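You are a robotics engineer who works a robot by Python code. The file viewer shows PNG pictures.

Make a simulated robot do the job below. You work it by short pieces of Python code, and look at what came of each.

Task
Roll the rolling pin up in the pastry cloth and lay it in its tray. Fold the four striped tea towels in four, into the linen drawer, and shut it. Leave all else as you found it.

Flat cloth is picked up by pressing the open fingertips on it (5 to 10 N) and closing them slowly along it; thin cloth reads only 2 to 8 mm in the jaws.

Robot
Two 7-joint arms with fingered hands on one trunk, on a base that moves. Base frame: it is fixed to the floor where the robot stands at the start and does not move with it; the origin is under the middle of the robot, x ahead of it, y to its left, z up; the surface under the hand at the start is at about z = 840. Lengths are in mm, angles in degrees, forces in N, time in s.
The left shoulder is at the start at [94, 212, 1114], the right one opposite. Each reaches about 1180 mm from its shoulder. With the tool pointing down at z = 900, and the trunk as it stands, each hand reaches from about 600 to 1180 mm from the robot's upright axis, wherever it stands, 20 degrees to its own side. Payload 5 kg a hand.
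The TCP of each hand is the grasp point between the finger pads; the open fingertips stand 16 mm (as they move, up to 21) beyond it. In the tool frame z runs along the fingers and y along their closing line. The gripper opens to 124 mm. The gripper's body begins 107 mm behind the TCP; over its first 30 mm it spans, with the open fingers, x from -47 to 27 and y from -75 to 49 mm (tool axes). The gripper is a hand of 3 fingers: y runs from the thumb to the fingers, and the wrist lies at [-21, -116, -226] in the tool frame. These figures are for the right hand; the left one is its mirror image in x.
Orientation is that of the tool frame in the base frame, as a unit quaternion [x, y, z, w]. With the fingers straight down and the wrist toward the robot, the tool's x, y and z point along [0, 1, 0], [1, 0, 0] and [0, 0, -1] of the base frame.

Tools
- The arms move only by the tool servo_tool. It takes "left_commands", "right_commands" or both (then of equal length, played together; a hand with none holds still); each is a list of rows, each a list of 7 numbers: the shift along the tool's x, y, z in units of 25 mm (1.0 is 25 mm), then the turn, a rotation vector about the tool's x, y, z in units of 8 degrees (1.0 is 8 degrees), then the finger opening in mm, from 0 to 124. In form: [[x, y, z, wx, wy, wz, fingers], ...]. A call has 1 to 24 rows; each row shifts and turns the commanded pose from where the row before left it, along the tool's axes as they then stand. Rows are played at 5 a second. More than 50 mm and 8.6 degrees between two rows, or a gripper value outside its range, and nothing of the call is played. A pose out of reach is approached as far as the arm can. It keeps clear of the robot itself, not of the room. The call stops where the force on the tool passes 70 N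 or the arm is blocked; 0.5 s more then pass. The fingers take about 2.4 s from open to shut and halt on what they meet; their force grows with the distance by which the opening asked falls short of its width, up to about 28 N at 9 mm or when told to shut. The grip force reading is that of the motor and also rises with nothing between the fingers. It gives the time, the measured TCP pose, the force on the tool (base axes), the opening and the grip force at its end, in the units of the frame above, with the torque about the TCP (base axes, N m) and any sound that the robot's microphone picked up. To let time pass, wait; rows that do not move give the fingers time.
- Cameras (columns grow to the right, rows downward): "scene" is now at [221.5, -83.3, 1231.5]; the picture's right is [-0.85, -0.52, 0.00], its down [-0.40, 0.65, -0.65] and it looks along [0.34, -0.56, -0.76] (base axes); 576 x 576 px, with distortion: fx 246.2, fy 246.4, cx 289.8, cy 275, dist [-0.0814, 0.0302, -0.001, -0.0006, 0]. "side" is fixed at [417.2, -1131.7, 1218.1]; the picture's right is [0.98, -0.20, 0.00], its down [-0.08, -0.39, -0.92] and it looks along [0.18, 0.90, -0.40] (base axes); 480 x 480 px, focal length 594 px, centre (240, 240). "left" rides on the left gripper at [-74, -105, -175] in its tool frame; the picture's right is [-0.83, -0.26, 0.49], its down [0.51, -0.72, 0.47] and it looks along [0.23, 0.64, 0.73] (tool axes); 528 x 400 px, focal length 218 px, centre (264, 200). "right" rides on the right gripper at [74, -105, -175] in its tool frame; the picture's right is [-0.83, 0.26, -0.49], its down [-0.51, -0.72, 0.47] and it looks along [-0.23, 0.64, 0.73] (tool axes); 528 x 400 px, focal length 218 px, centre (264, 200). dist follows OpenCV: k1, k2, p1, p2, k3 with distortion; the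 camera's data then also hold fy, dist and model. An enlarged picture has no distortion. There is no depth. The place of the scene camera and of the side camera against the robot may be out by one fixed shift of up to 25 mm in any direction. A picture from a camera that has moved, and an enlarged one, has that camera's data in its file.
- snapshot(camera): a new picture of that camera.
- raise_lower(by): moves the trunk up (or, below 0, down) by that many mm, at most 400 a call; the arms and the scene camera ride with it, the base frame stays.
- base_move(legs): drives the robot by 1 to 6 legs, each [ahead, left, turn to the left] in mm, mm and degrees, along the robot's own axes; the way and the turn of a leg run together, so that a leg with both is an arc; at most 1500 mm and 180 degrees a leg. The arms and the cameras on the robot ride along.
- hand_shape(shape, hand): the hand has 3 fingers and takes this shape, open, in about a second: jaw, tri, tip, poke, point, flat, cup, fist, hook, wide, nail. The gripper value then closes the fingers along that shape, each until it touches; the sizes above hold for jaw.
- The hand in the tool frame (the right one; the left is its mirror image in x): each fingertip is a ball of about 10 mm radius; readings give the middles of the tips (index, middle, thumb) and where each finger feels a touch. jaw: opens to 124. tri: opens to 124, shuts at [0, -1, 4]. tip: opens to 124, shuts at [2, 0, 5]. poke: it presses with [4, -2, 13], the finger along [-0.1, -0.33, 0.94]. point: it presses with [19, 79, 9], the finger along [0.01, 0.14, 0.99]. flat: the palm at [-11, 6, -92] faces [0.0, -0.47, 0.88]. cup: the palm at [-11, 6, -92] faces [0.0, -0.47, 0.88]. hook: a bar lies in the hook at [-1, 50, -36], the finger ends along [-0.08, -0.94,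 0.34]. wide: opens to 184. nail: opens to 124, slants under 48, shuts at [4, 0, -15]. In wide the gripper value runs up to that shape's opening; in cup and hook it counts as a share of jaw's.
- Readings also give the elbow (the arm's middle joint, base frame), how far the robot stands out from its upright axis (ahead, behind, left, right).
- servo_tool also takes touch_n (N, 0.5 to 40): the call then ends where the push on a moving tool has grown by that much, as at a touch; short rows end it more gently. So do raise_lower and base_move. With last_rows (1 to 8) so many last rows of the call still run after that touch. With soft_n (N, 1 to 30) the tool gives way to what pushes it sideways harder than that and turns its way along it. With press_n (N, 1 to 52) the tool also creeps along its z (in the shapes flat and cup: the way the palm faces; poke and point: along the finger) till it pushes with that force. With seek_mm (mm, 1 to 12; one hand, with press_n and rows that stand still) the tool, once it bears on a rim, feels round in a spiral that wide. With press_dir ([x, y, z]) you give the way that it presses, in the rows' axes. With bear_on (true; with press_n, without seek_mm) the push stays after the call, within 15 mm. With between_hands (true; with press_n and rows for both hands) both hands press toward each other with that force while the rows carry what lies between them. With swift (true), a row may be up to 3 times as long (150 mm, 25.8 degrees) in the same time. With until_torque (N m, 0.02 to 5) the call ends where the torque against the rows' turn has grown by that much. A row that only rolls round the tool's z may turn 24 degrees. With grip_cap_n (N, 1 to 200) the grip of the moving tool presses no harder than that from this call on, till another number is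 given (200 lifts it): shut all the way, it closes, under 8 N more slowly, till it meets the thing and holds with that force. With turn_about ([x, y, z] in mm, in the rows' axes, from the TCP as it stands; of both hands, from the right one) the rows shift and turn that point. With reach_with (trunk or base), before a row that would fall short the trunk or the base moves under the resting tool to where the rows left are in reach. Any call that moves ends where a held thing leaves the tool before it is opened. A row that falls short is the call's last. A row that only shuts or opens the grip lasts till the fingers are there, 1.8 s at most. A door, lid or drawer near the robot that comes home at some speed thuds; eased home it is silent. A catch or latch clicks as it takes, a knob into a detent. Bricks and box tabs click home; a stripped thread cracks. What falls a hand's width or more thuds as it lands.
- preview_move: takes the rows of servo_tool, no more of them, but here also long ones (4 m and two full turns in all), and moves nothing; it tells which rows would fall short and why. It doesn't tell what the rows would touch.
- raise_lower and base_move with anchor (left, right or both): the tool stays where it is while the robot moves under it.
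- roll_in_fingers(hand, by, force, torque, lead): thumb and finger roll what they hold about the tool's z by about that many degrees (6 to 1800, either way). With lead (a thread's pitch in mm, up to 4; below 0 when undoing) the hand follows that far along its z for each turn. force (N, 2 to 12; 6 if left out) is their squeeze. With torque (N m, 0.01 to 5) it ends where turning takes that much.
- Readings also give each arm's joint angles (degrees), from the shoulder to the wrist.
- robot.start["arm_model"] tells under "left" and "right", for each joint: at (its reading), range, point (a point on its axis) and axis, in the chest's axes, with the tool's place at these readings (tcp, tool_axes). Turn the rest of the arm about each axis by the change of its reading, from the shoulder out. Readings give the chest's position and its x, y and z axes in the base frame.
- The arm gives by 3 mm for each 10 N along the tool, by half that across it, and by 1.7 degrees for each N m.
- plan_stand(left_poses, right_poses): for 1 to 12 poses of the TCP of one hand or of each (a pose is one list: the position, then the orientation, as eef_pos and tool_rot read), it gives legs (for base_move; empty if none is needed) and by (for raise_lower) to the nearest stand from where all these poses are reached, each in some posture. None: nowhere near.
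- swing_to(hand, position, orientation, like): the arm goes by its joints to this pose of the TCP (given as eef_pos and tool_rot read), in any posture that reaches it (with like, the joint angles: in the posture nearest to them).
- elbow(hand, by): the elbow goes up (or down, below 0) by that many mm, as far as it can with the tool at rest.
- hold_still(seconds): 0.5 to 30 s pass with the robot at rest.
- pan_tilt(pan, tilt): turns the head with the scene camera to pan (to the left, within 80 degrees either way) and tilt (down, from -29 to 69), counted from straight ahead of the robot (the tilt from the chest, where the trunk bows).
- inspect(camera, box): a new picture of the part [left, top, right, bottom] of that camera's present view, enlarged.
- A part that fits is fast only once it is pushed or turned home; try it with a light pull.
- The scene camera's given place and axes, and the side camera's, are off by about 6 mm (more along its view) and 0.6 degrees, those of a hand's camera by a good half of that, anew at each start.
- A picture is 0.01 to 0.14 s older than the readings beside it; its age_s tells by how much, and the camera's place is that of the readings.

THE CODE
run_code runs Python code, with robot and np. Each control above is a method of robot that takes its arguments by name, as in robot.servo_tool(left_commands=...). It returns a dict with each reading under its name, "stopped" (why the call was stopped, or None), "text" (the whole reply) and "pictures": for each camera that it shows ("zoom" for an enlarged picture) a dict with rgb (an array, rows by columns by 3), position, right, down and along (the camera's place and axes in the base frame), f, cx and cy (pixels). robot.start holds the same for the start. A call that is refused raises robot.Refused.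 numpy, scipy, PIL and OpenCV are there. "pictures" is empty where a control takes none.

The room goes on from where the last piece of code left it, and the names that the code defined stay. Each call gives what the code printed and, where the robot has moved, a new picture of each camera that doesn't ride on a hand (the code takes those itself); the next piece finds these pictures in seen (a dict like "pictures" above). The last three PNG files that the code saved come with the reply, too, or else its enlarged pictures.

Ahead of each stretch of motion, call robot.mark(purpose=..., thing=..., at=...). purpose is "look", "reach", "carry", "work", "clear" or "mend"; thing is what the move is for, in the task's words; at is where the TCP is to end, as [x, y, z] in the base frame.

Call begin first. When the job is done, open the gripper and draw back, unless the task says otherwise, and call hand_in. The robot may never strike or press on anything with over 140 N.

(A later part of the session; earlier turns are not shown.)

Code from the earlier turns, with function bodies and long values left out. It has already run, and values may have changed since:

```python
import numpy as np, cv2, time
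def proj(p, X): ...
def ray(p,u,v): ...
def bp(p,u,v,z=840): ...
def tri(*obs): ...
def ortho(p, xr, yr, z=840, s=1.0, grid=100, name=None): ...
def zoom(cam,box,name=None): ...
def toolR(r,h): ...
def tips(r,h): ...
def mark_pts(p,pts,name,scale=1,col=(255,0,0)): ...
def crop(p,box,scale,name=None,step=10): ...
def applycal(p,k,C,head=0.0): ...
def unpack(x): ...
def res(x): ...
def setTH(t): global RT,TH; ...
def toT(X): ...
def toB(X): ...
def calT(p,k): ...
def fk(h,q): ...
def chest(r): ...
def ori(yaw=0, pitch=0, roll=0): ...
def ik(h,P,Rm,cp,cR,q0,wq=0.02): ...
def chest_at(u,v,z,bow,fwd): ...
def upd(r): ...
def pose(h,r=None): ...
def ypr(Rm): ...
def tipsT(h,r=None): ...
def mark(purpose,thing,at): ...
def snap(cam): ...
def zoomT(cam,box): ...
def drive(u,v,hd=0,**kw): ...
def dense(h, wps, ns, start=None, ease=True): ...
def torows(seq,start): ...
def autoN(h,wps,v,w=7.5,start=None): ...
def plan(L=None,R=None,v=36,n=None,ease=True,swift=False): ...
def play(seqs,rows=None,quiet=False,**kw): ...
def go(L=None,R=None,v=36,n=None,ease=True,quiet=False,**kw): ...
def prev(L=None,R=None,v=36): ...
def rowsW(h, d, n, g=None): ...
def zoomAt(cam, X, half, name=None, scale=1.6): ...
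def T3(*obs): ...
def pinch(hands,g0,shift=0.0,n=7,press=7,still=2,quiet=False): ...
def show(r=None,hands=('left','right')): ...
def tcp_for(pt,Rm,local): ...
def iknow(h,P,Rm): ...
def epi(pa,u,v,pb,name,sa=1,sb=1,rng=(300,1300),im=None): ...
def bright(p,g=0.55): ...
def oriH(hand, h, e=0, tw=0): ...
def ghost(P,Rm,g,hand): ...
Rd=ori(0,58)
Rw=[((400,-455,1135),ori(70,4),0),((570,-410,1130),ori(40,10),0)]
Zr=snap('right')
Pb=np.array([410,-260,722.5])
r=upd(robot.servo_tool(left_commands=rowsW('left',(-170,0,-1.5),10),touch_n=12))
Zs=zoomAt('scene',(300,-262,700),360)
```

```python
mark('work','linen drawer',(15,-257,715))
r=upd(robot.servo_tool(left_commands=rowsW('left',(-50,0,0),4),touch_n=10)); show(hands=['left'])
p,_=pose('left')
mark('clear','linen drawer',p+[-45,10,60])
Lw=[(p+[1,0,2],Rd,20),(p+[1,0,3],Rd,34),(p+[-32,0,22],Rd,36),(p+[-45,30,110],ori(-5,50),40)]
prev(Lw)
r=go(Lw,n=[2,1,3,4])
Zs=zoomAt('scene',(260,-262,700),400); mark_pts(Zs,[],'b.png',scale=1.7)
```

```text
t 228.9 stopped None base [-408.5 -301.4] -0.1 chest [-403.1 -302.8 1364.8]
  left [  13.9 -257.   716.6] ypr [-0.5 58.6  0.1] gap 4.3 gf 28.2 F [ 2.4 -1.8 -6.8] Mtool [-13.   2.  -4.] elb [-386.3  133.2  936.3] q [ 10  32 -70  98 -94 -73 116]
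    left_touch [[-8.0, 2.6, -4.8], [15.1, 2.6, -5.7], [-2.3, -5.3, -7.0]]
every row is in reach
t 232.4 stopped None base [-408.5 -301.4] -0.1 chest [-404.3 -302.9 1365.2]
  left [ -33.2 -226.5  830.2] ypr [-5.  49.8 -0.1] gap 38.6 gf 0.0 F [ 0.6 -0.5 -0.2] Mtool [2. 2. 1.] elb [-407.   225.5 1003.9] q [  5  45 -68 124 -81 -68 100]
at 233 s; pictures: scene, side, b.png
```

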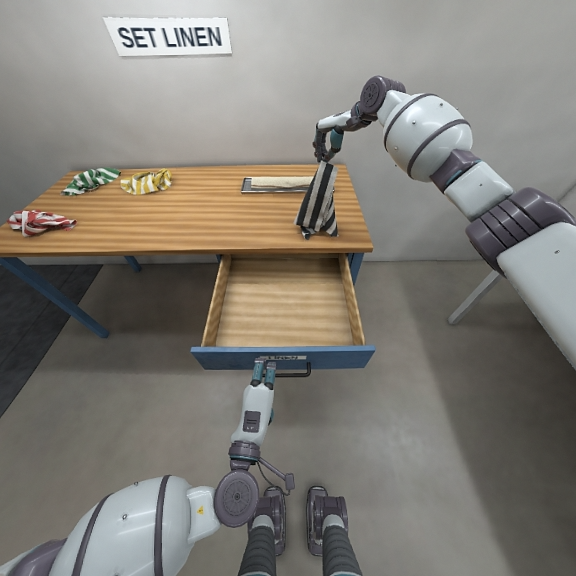

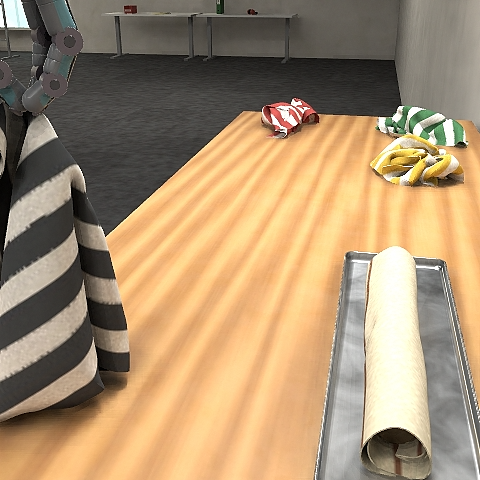

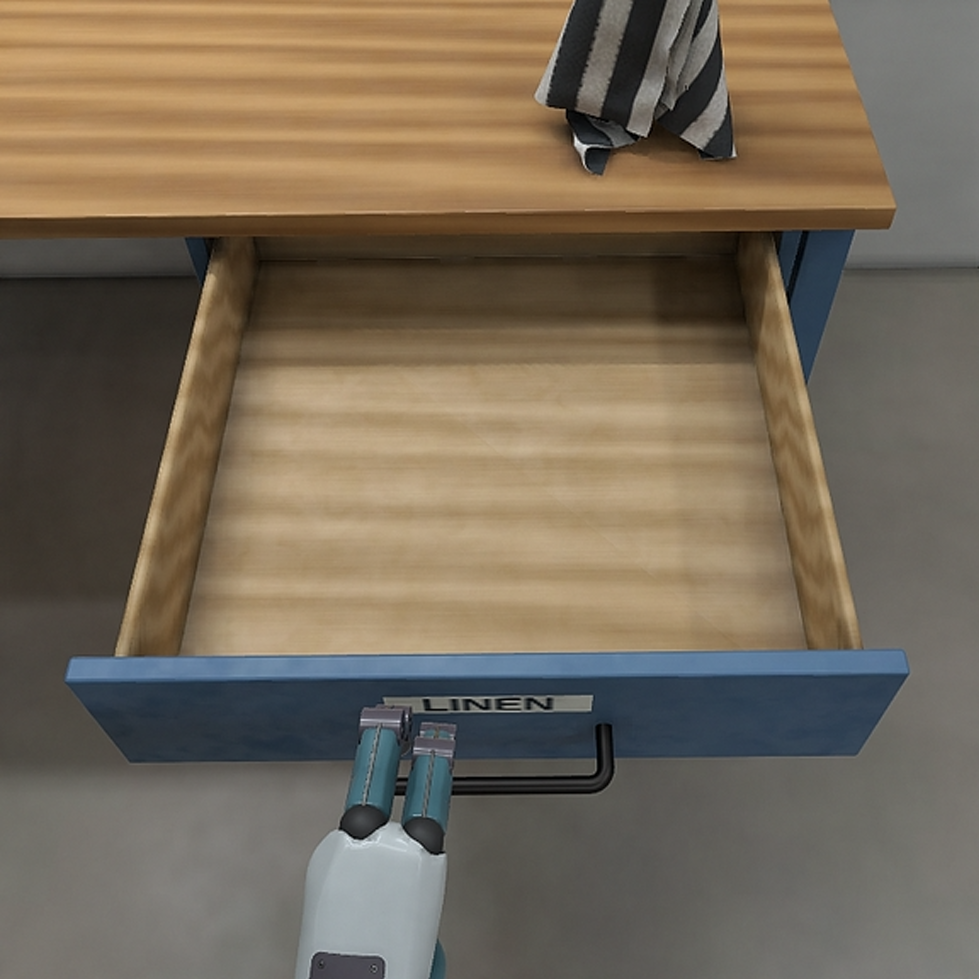

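```python
mark('mend','black tea towel',(568,193,1130))
Lw=[((60,-130,960),ori(-15,35),40),((150,-30,1020),ori(-25,25,-20),40)]
r=go(Lw,v=36,quiet=True)
r=drive(-408,300,0); show()
r=drive(-60,300,0,anchor='right'); show()
time.sleep(2)
Zs=zoomAt('scene',pose('right')[0]-[0,0,140],190); mark_pts(bright(Zs,0.7),[],'b.png',scale=1.7)
Zd=zoomAt('side',pose('right')[0]-[0,0,140],190); mark_pts(bright(Zd,0.7),[],'a.png',scale=2)
Zl=snap('left'); mark_pts(bright(Zl,0.7),[],'c.png',scale=2)
```

```text
t 244.0 stopped None base [-404.7  308.3] 0.0 chest [-404.2  310.  1366.4]
  left [ 148.   581.8 1022.1] ypr [-24.9  25.4 -19.9] gap 39.1 gf 0.1 F [-0.2  0.4  0. ] Mtool [2. 2. 4.] elb [-326.5  993.8 1305.2] q [ 46  84 -60 123  87  -7   4]
  right [ 567.5  207.6 1130.4] ypr [40.4 10.1 -0.3] gap 4.0 gf 14.9 F [-0.5 -0.9 -0.6] Mtool [ 1.  5. -3.] elb [  53.5  -52.7 1243.2] q [ 83  22 -51  55  71 -59 -19]
t 251.9 stopped None base [-63.6 300.4] -0.2 chest [ -60.8  301.8 1366.3]
  left [ 492.9  574.6 1020.7] ypr [-24.8  25.2 -20. ] gap 39.1 gf 0.2 F [ 0.2  0.1 -0.1] Mtool [1. 0. 1.] elb [  19.7  985.3 1305.7] q [ 46  84 -60 123  87  -7   4]
  right [ 566.8  209.2 1129.2] ypr [40.4 10.  -0.2] gap 4.0 gf 14.6 F [-0.3  0.2 -0.2] Mtool [ 1.  0. -4.] elb [ 235.5 -256.2 1186.1] q [ 65  50 -50 123  58 -67  22]
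at 253 s; pictures: scene, side, b.png, a.png, c.png
```

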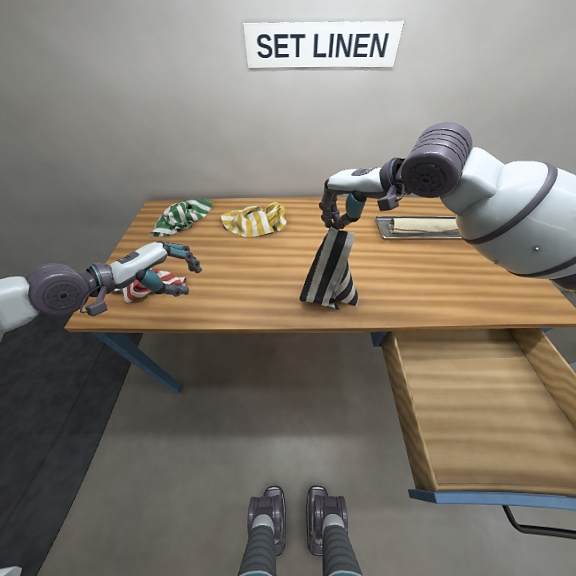

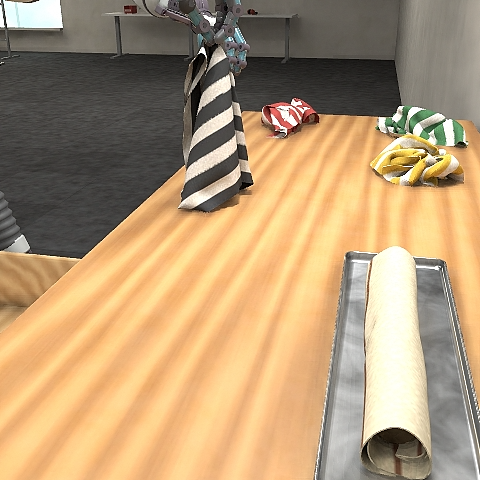

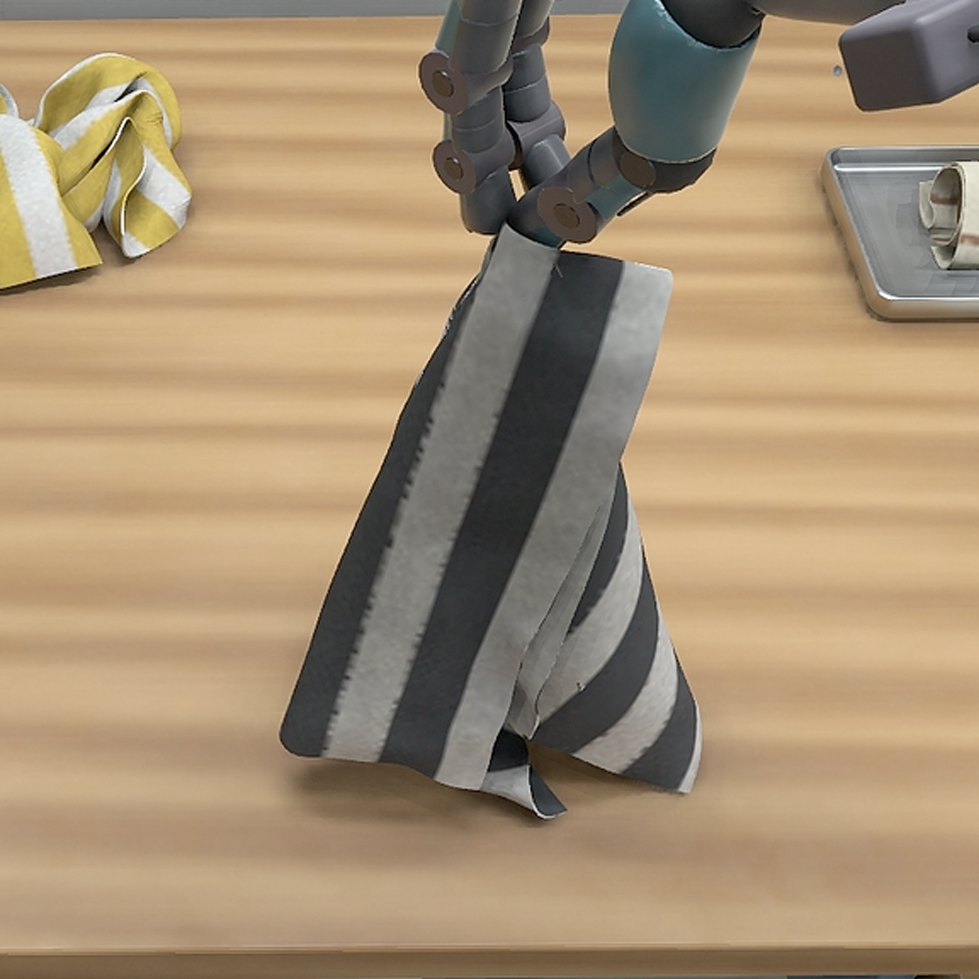

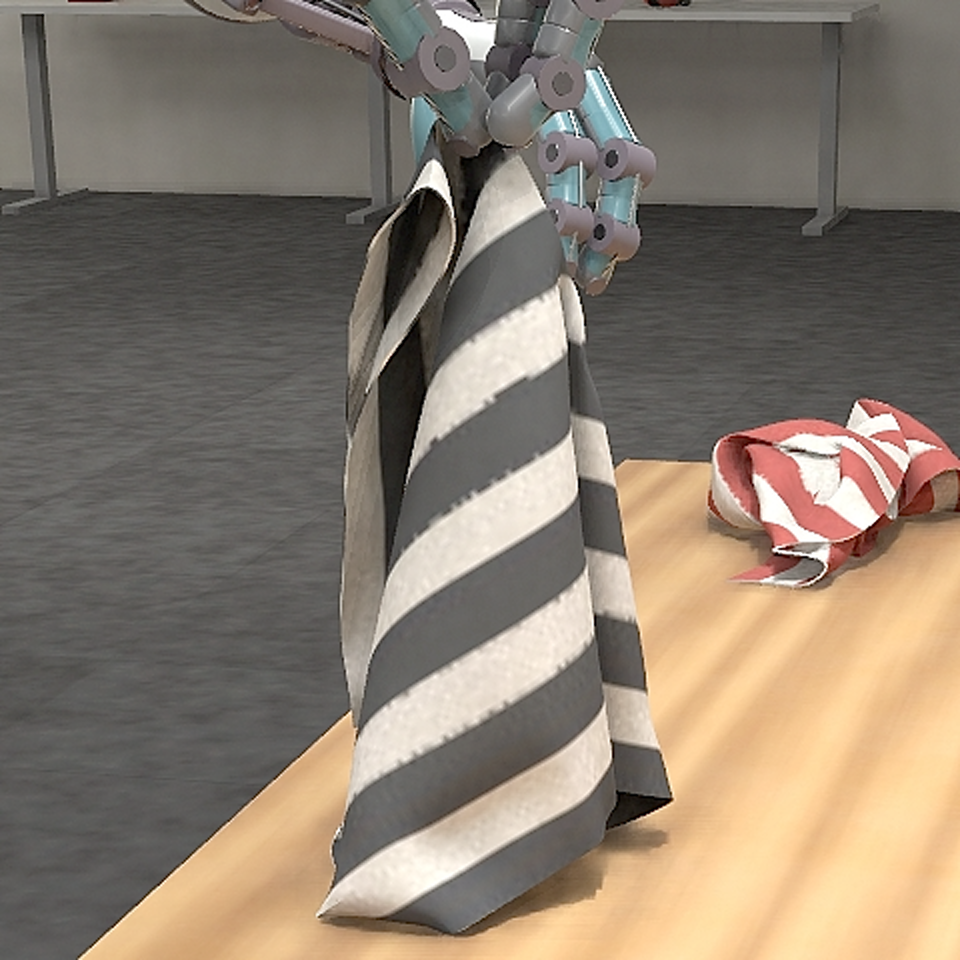

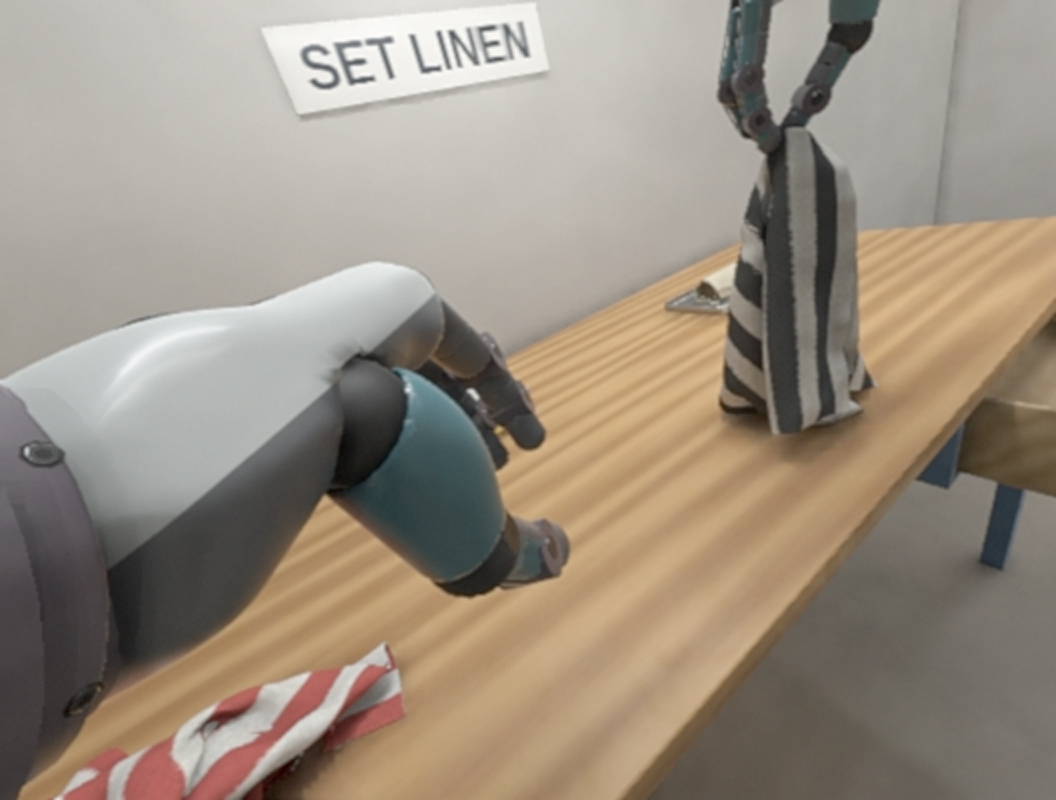

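```python
Zl=zoomAt('left',pose('right')[0]-[0,0,200],110); Zr=snap('right')
mark_pts(bright(Zl,0.7),[],'a.png',scale=2)
im=None
for u,v in ((482,790),(528,738),(435,780),(322,756),(670,270)):
    im=epi(Zs,u,v,bright(Zl,0.7),'a.png',1.7,2,rng=(500,900),im=im)
for P,o in (((620,480,1240),ori(-60,20)),((620,420,1240),ori(-80,15)),((600,380,1240),ori(-90,10)),((520,250,1240),ori(200,0)),((500,330,1240),ori(220,0))):
    iknow('right',P,o)
for P,o in (((560,520,1020),oriH('left',-20,10)),((560,470,1020),oriH('left',-45,10))):
    iknow('left',P,o)
```

```text
right [ 620  480 1240] q [  55.  -23.  -39.   89.  -60. -115.   58.] err 94.3 elbow [ 279.  297. 1072.] wrist [ 481.  571. 1357.]
right [ 620  420 1240] q [  52.  -23.  -31.   91.  -69. -115.   62.] err 141.9 elbow [ 265.  293. 1055.] wrist [ 514.  513. 1348.]
right [ 600  380 1240] q [  48.  -23.  -26.   96.  -73. -115.   64.] err 167.3 elbow [ 246.  291. 1036.] wrist [ 510.  466. 1346.]
right [ 520  250 1240] q [ 115.   24.  -96.   89.  130. -115. -130.] err 0.0 elbow [ 399.  -73. 1462.] wrist [ 621.  310. 1466.]
right [ 500  330 1240] q [ 119.   14. -101.   89.  128. -115. -144.] err 0.0 elbow [ 411.   10. 1500.] wrist [ 575.  421. 1466.]
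left [ 560  520 1020] q [ 14.  40. -41. 118. 113.  66.   9.] err 0.0 elbow [  6. 803. 983.] wrist [315. 486. 960.]
left [ 560  470 1020] q [ 21.  51. -49. 117. 110.  47.  25.] err 0.0 elbow [  36.  868. 1048.] wrist [324. 543. 960.]
at 253 s; pictures: a.png
```

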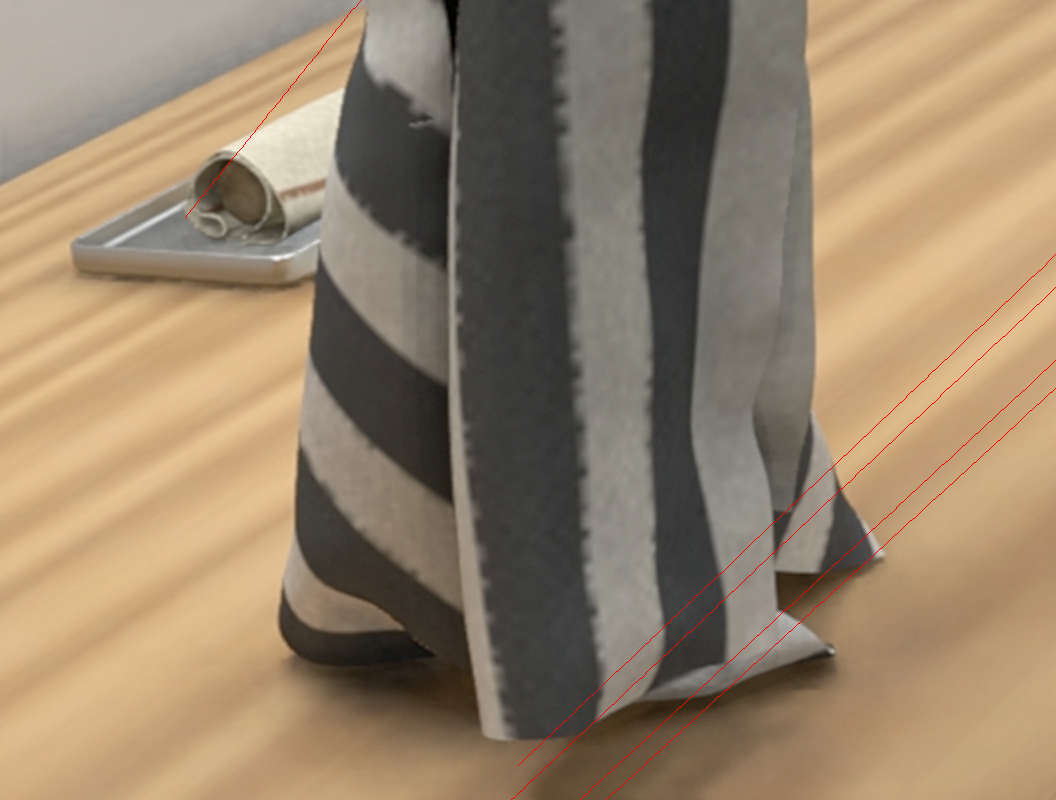

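```python
mark('mend','black tea towel',(600,230,1270))
Rw=[((600,230,1270),ori(45,20),0)]; Lw=[((560,520,1020),ori(-25,25,-35),36)]
r=go(Lw,Rw,v=36)
r=upd(robot.hold_still(seconds=1.5))
Zs=zoomAt('scene',pose('right')[0]-[0,0,190],210); mark_pts(bright(Zs,0.7),[],'b.png',scale=1.7)
Zd=zoomAt('side',pose('right')[0]-[0,0,230],190); mark_pts(bright(Zd,0.7),[],'a.png',scale=2)
Zl=zoomAt('left',pose('right')[0]-[0,0,270],130); mark_pts(bright(Zl,0.7),[],'c.png',scale=2)
```

```text
t 255.0 stopped None base [-63.5 300.3] -0.2 chest [ -60.5  300.7 1365.1]
  left [ 560.5  518.1 1019.9] ypr [-25.1  25.2 -35. ] gap 36.3 gf 0.0 F [ 1.3 -0.6  0.2] Mtool [ 0. -2. -0.] elb [  84.   949.2 1201.1] q [ 43  69 -49 109 124 -22 -27]
  right [ 599.2  228.5 1271.1] ypr [44.7 19.8  0.1] gap 4.0 gf 15.6 F [0.1 0.4 0.4] Mtool [ 2.  1. -1.] elb [ 277.4 -240.2 1220.2] q [ 73  46 -43 119  68 -66  17]
at 258 s; pictures: scene, side, b.png, a.png, c.png
```

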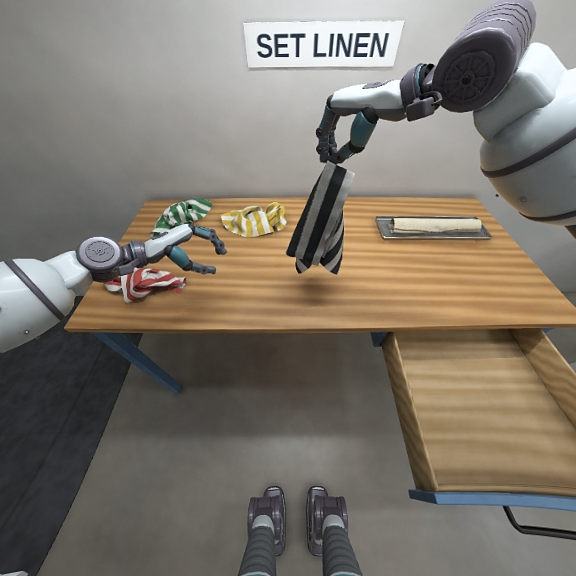

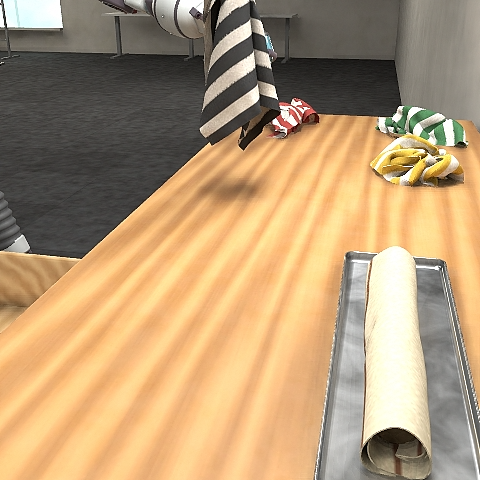

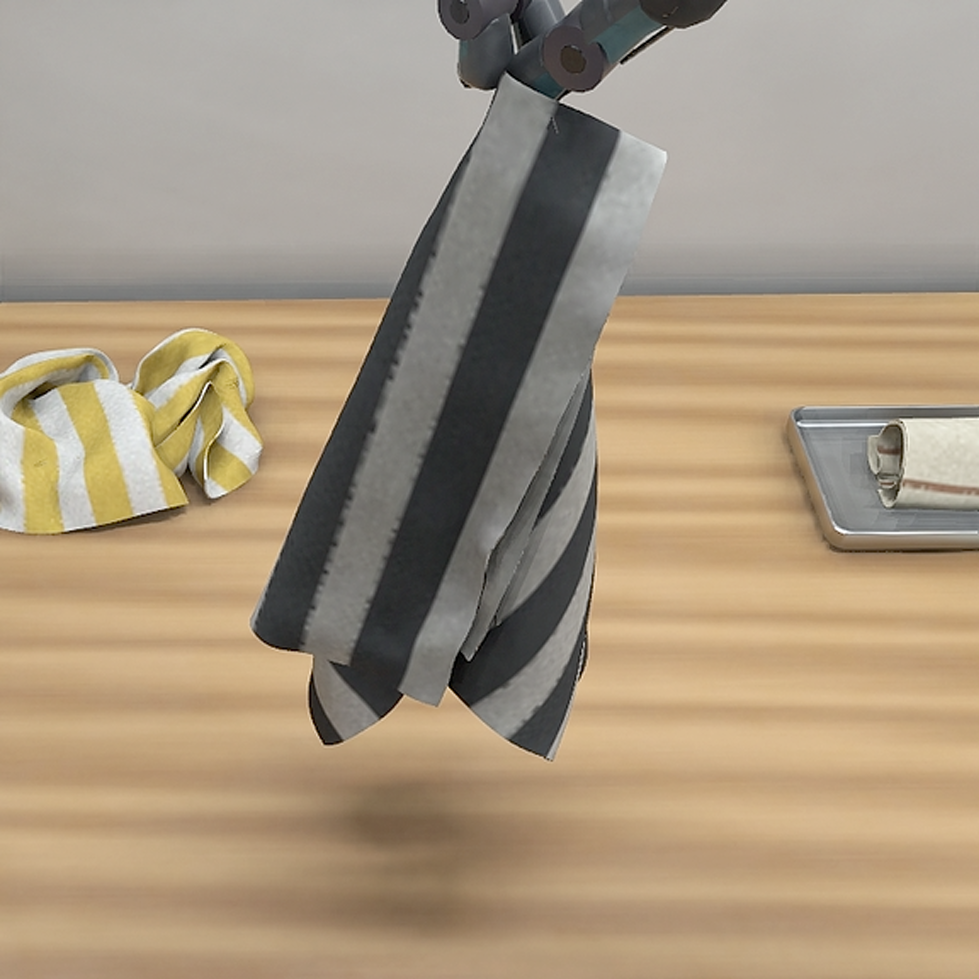

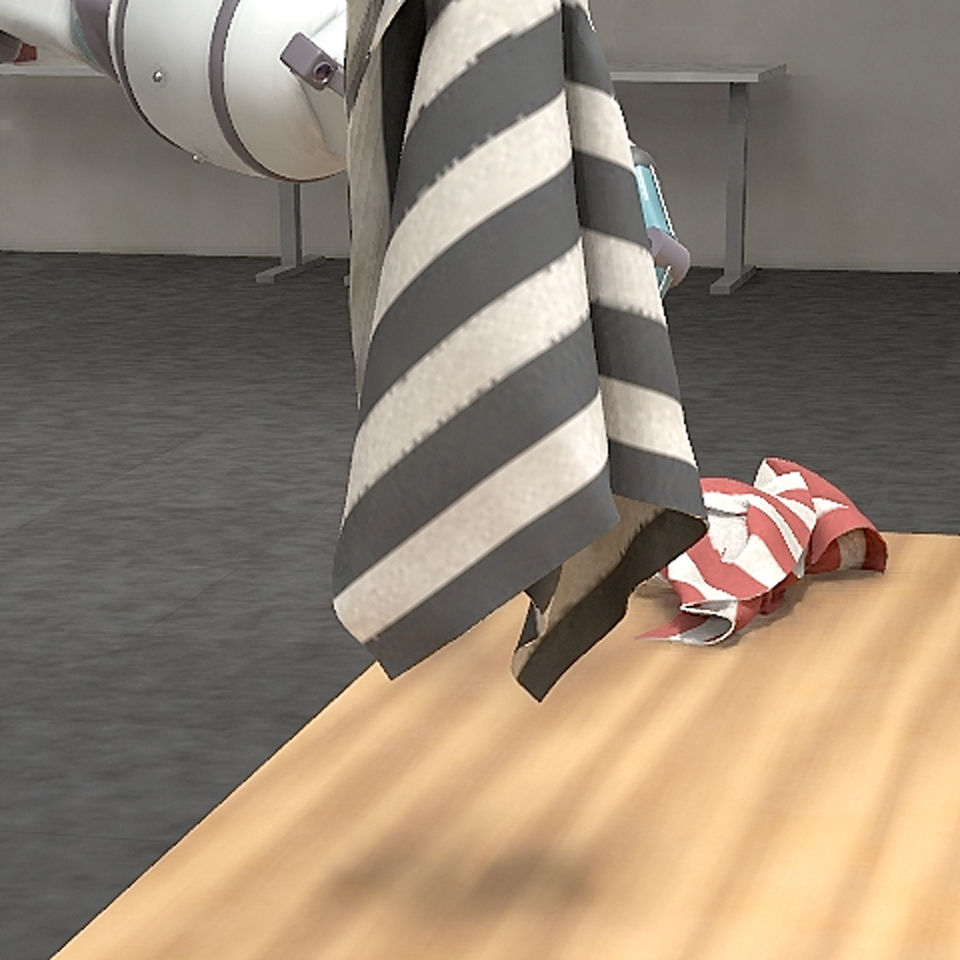

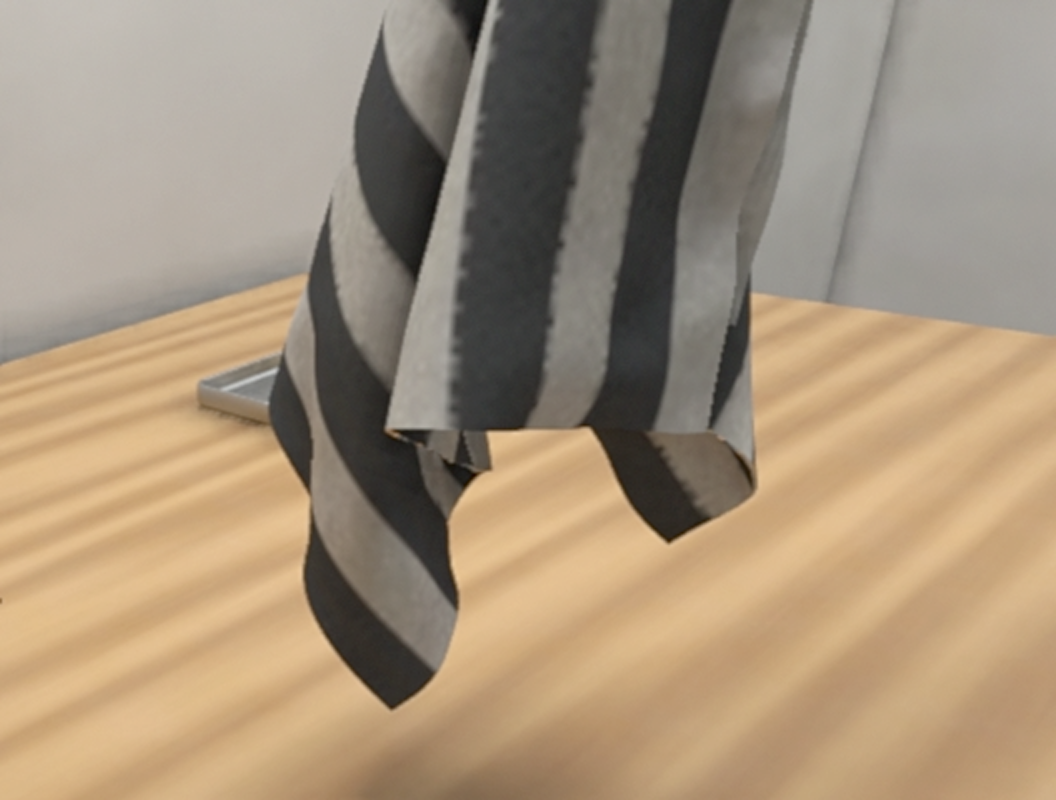

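```python
print('B',T3((Zs,1.7,326,744),(Zd,2,540,702),(Zl,2,393,709)),'D',T3((Zd,2,392,680),(Zl,2,669,543)))
Rw=[((600,250,1350),ori(112,20),0)]; iknow('right',*Rw[0][:2]); prev(None,Rw)
```

```text
B (array([606.4, 291.5, 906.8]), array([3.4, 3.7, 5.1])) D (array([571.7, 174.2, 941.4]), array([2.7, 2.7]))
right [ 600  250 1350] q [  81.   22.  -30.   81.  112. -105.  -48.] err 0.0 elbow [ 392.  -75. 1236.] wrist [ 689.   86. 1522.]
every row is in reach
at 258 s; pictures: scene, side
```

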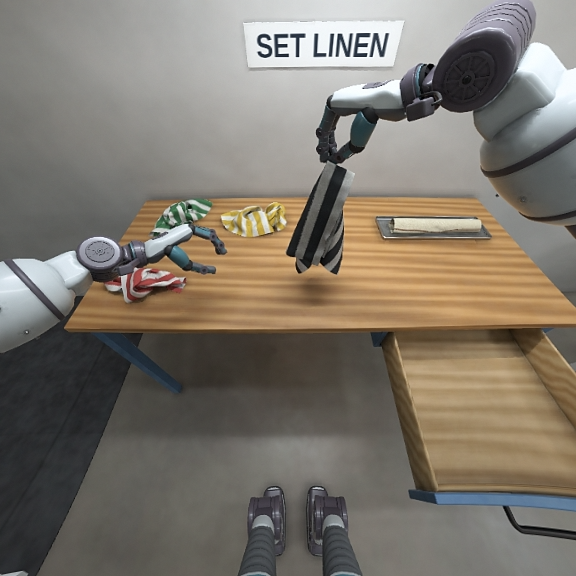

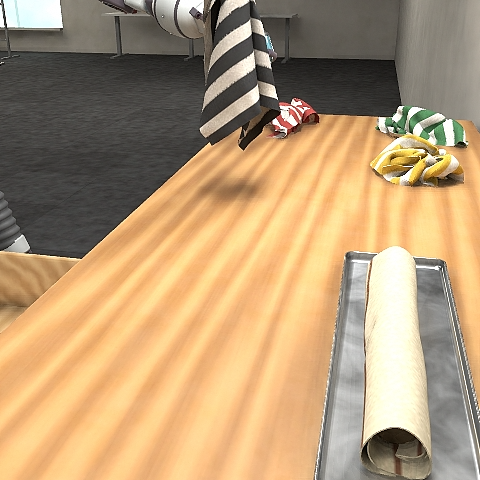

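```python
Rw=[((610,250,1410),ori(108,24),0)]; Lw=[((540,430,1015),oriH('left',-72,22),36)]
iknow('left',*Lw[0][:2]); prev(Lw,Rw)
mark('reach','black tea towel',(555,290,1060))
r=go(Lw,Rw,v=20)
r=upd(robot.hold_still(seconds=2))
Zs=zoomAt('scene',pose('right')[0]-[0,0,270],160); mark_pts(bright(Zs,0.7),[],'b.png',scale=1.7)
Zd=zoomAt('side',pose('right')[0]-[0,0,330],130); mark_pts(bright(Zd,0.7),[],'a.png',scale=2)
Zl=zoomAt('left',pose('right')[0]-[40,-20,320],110); mark_pts(bright(Zl,0.7),[],'c.png',scale=2)
```

```text
left [ 540  430 1015] q [  4.  23. -11. 106. 153. -22. -25.] err 0.0 elbow [-61. 696. 918.] wrist [368. 586. 911.]
every row is in reach
t 260.3 stopped None base [-63.6 300.4] -0.2 chest [ -60.9  301.8 1366. ]
  left [ 540.1  431.  1014.6] ypr [  18.1   -0.3 -111.8] gap 36.4 gf 0.1 F [ 0.6 -0.1  0.6] Mtool [ 2. -6. -0.] elb [-67.3 662.6 907.9] q [  3  19  -7 106 139 -24 -14]
  right [ 608.2  248.9 1409. ] ypr [108.5  24.3  -0.2] gap 4.0 gf 14.8 F [-0.2  0.5 -0.3] Mtool [-2. -3.  1.] elb [ 390.4 -106.  1294.7] q [ 88  27 -38  78 121 -97 -47]
at 262 s; pictures: scene, side, b.png, a.png, c.png
```

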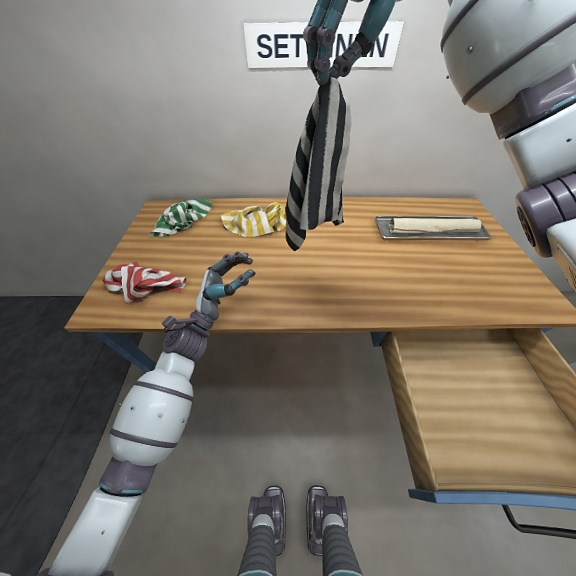

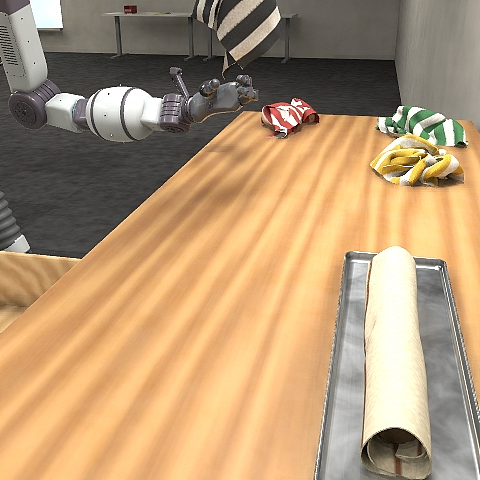

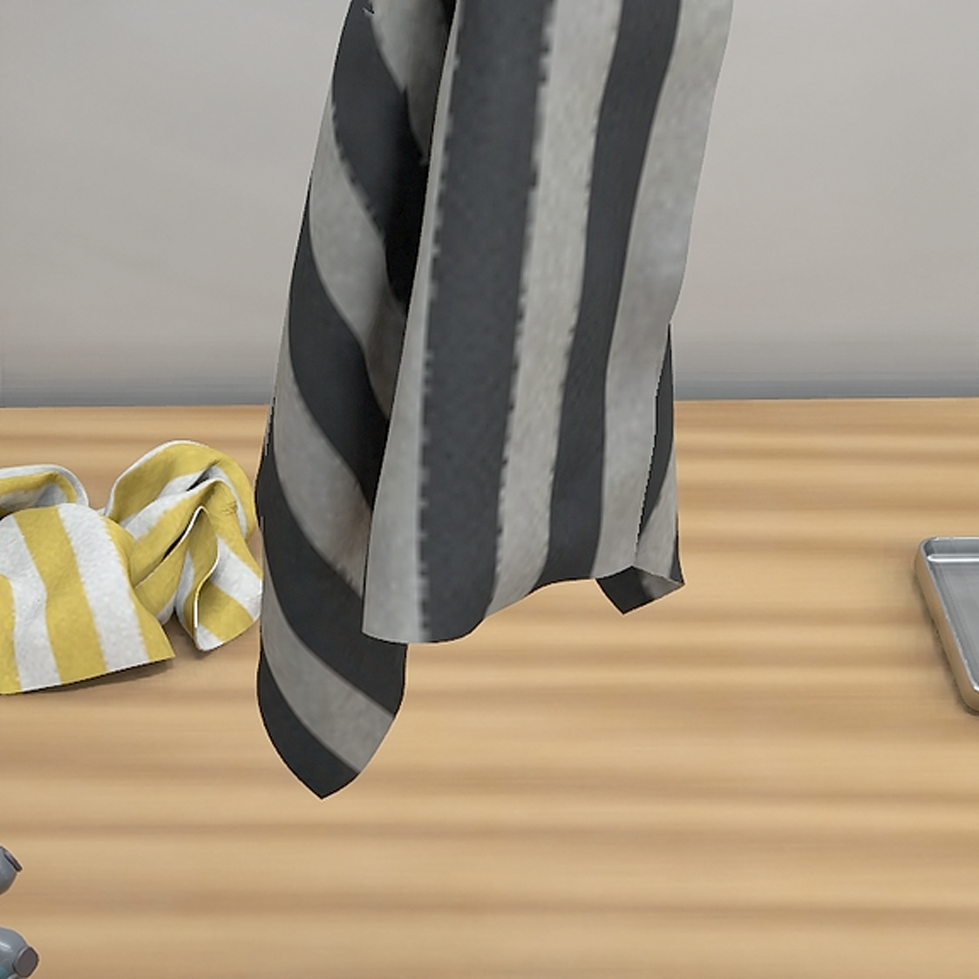

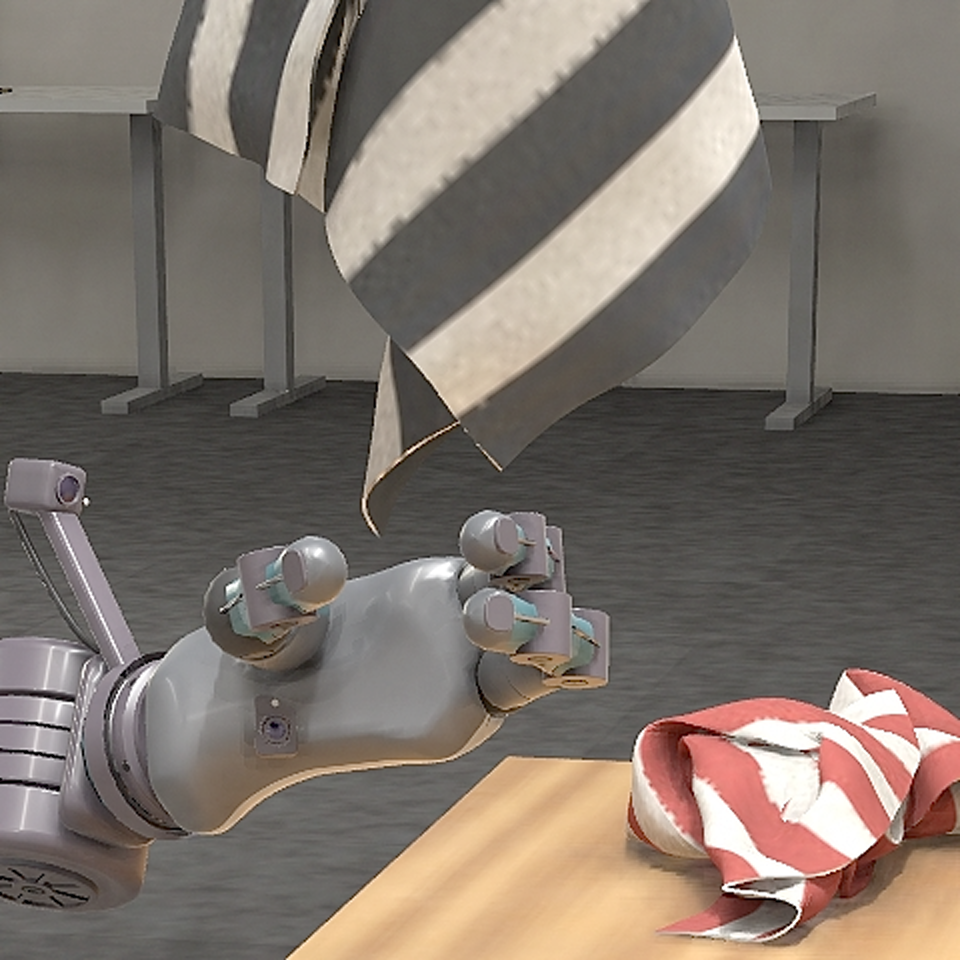

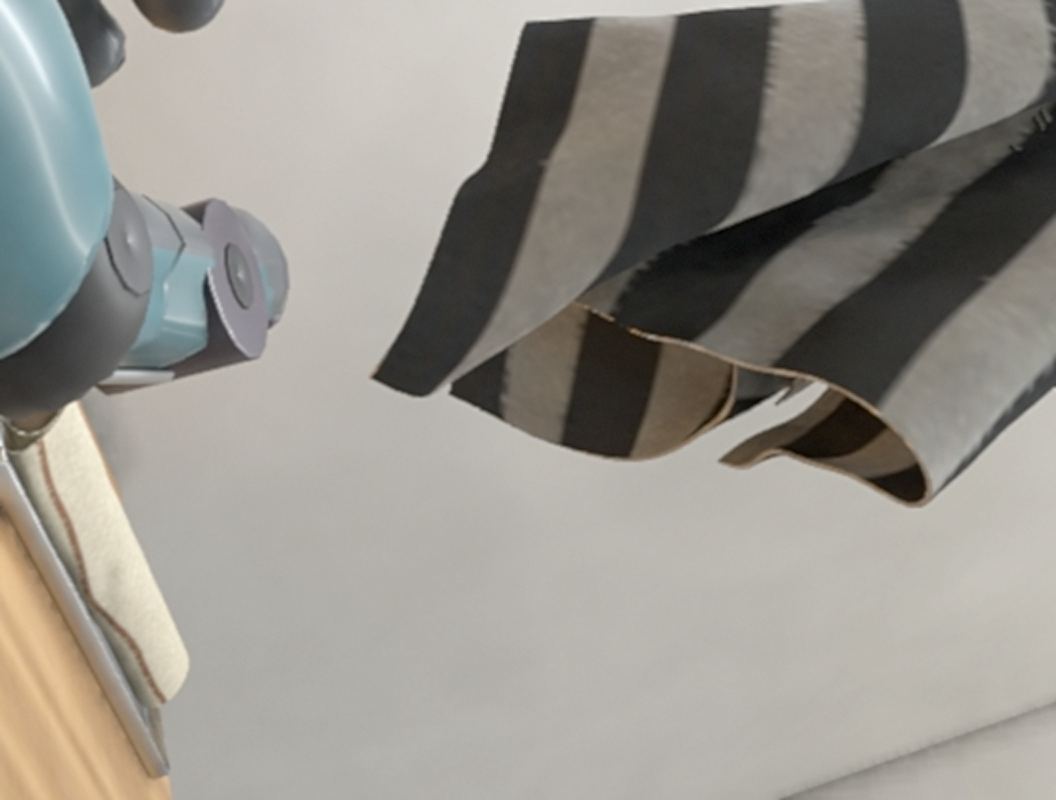

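```python
B,e=T3((Zs,1.7,322,798),(Zd,2,380,536),(Zl,2,372,377)); print('B',B,e)
print('short b1',T3((Zs,1.7,359,772),(Zl,2,433,394)))
im=None
for u,v in ((285,765),(258,695),(262,640),(395,718)):
    im=epi(Zs,u,v,bright(Zl,0.7),'a.png',1.7,2,rng=(450,800),im=im)
for (a,b),cands in (((285,765),[(400,330),(410,305)]),((258,695),[(450,205),(465,180)])):
    for c in cands: print(T3((Zs,1.7,a,b),(Zl,2,*c)))
```

```text
B [ 565.3  306.1 1044.1] [0.9 1.4 2. ]
short b1 (array([ 563. ,  293.5, 1059.6]), array([1.4, 1.4]))
(array([ 567.8,  318.8, 1056.3]), array([0.7, 0.7]))
(array([ 569.4,  320.5, 1058.7]), array([2.6, 2.6]))
(array([ 586.4,  330.3, 1077.3]), array([3.2, 3.2]))
(array([ 586.9,  332.6, 1080.7]), array([6.9, 6.9]))
at 262 s; pictures: a.png
```

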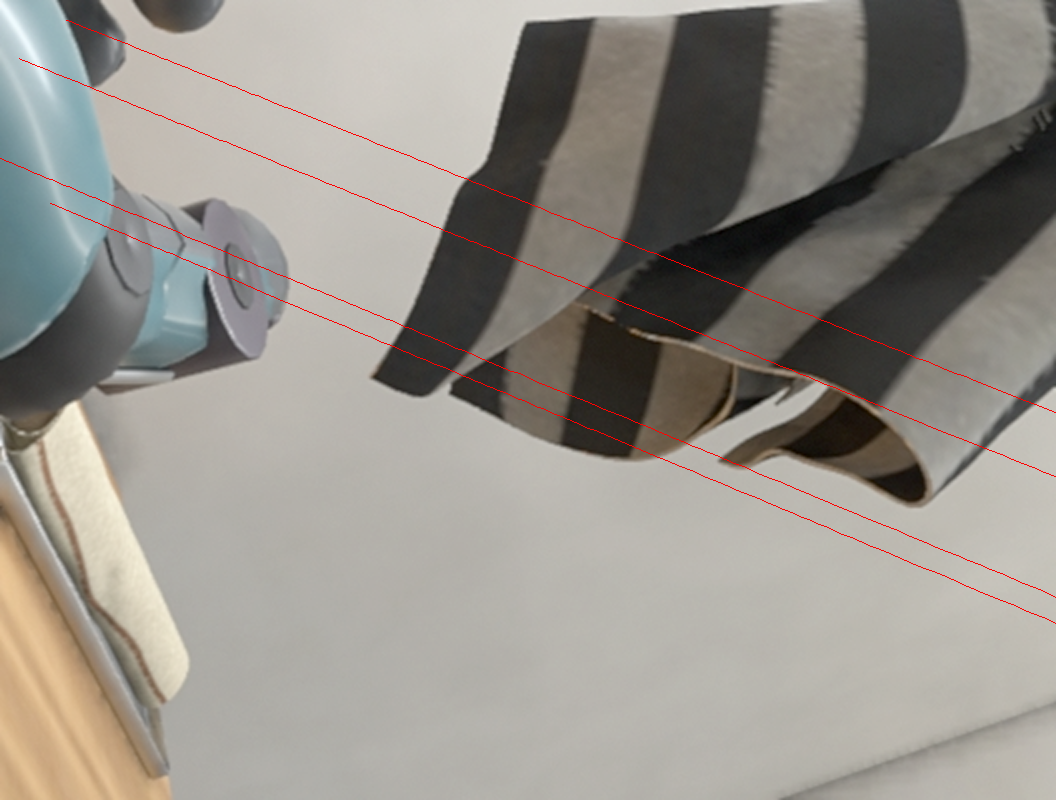

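```python
import inspect as _i
show()
ps=snap('scene'); pl=snap('left'); pd=snap('side')
from PIL import Image
Image.fromarray(ps['rgb']).resize((1152,1152)).save('a.png')
Image.fromarray(pl['rgb']).resize((1056,800)).save('b.png')
Image.fromarray(pd['rgb']).resize((960,960)).save('c.png')
```

```text
t 262.3 stopped None base [-63.6 300.4] -0.2 chest [ -60.9  301.9 1365.9]
  left [ 539.2  432.4 1014.7] ypr [  18.1   -0.2 -111.7] gap 36.4 gf 0.1 F [0.6 0.7 0.1] Mtool [-2. -0. -1.] elb [-70.2 663.5 908.4] q [  3  19  -7 106 139 -24 -14]
  right [ 608.1  249.2 1408.5] ypr [108.3  24.2  -0.3] gap 4.0 gf 14.7 F [-1.  -0.2  0.2] Mtool [ 3.  3. -2.] elb [ 390.4 -106.  1294.7] q [ 88  27 -38  78 120 -97 -47]
    left_mean force [-0.08, -0.11, -0.12]
    right_mean force [0.02, -0.11, -0.33]
at 262 s; pictures: a.png, b.png, c.png
```

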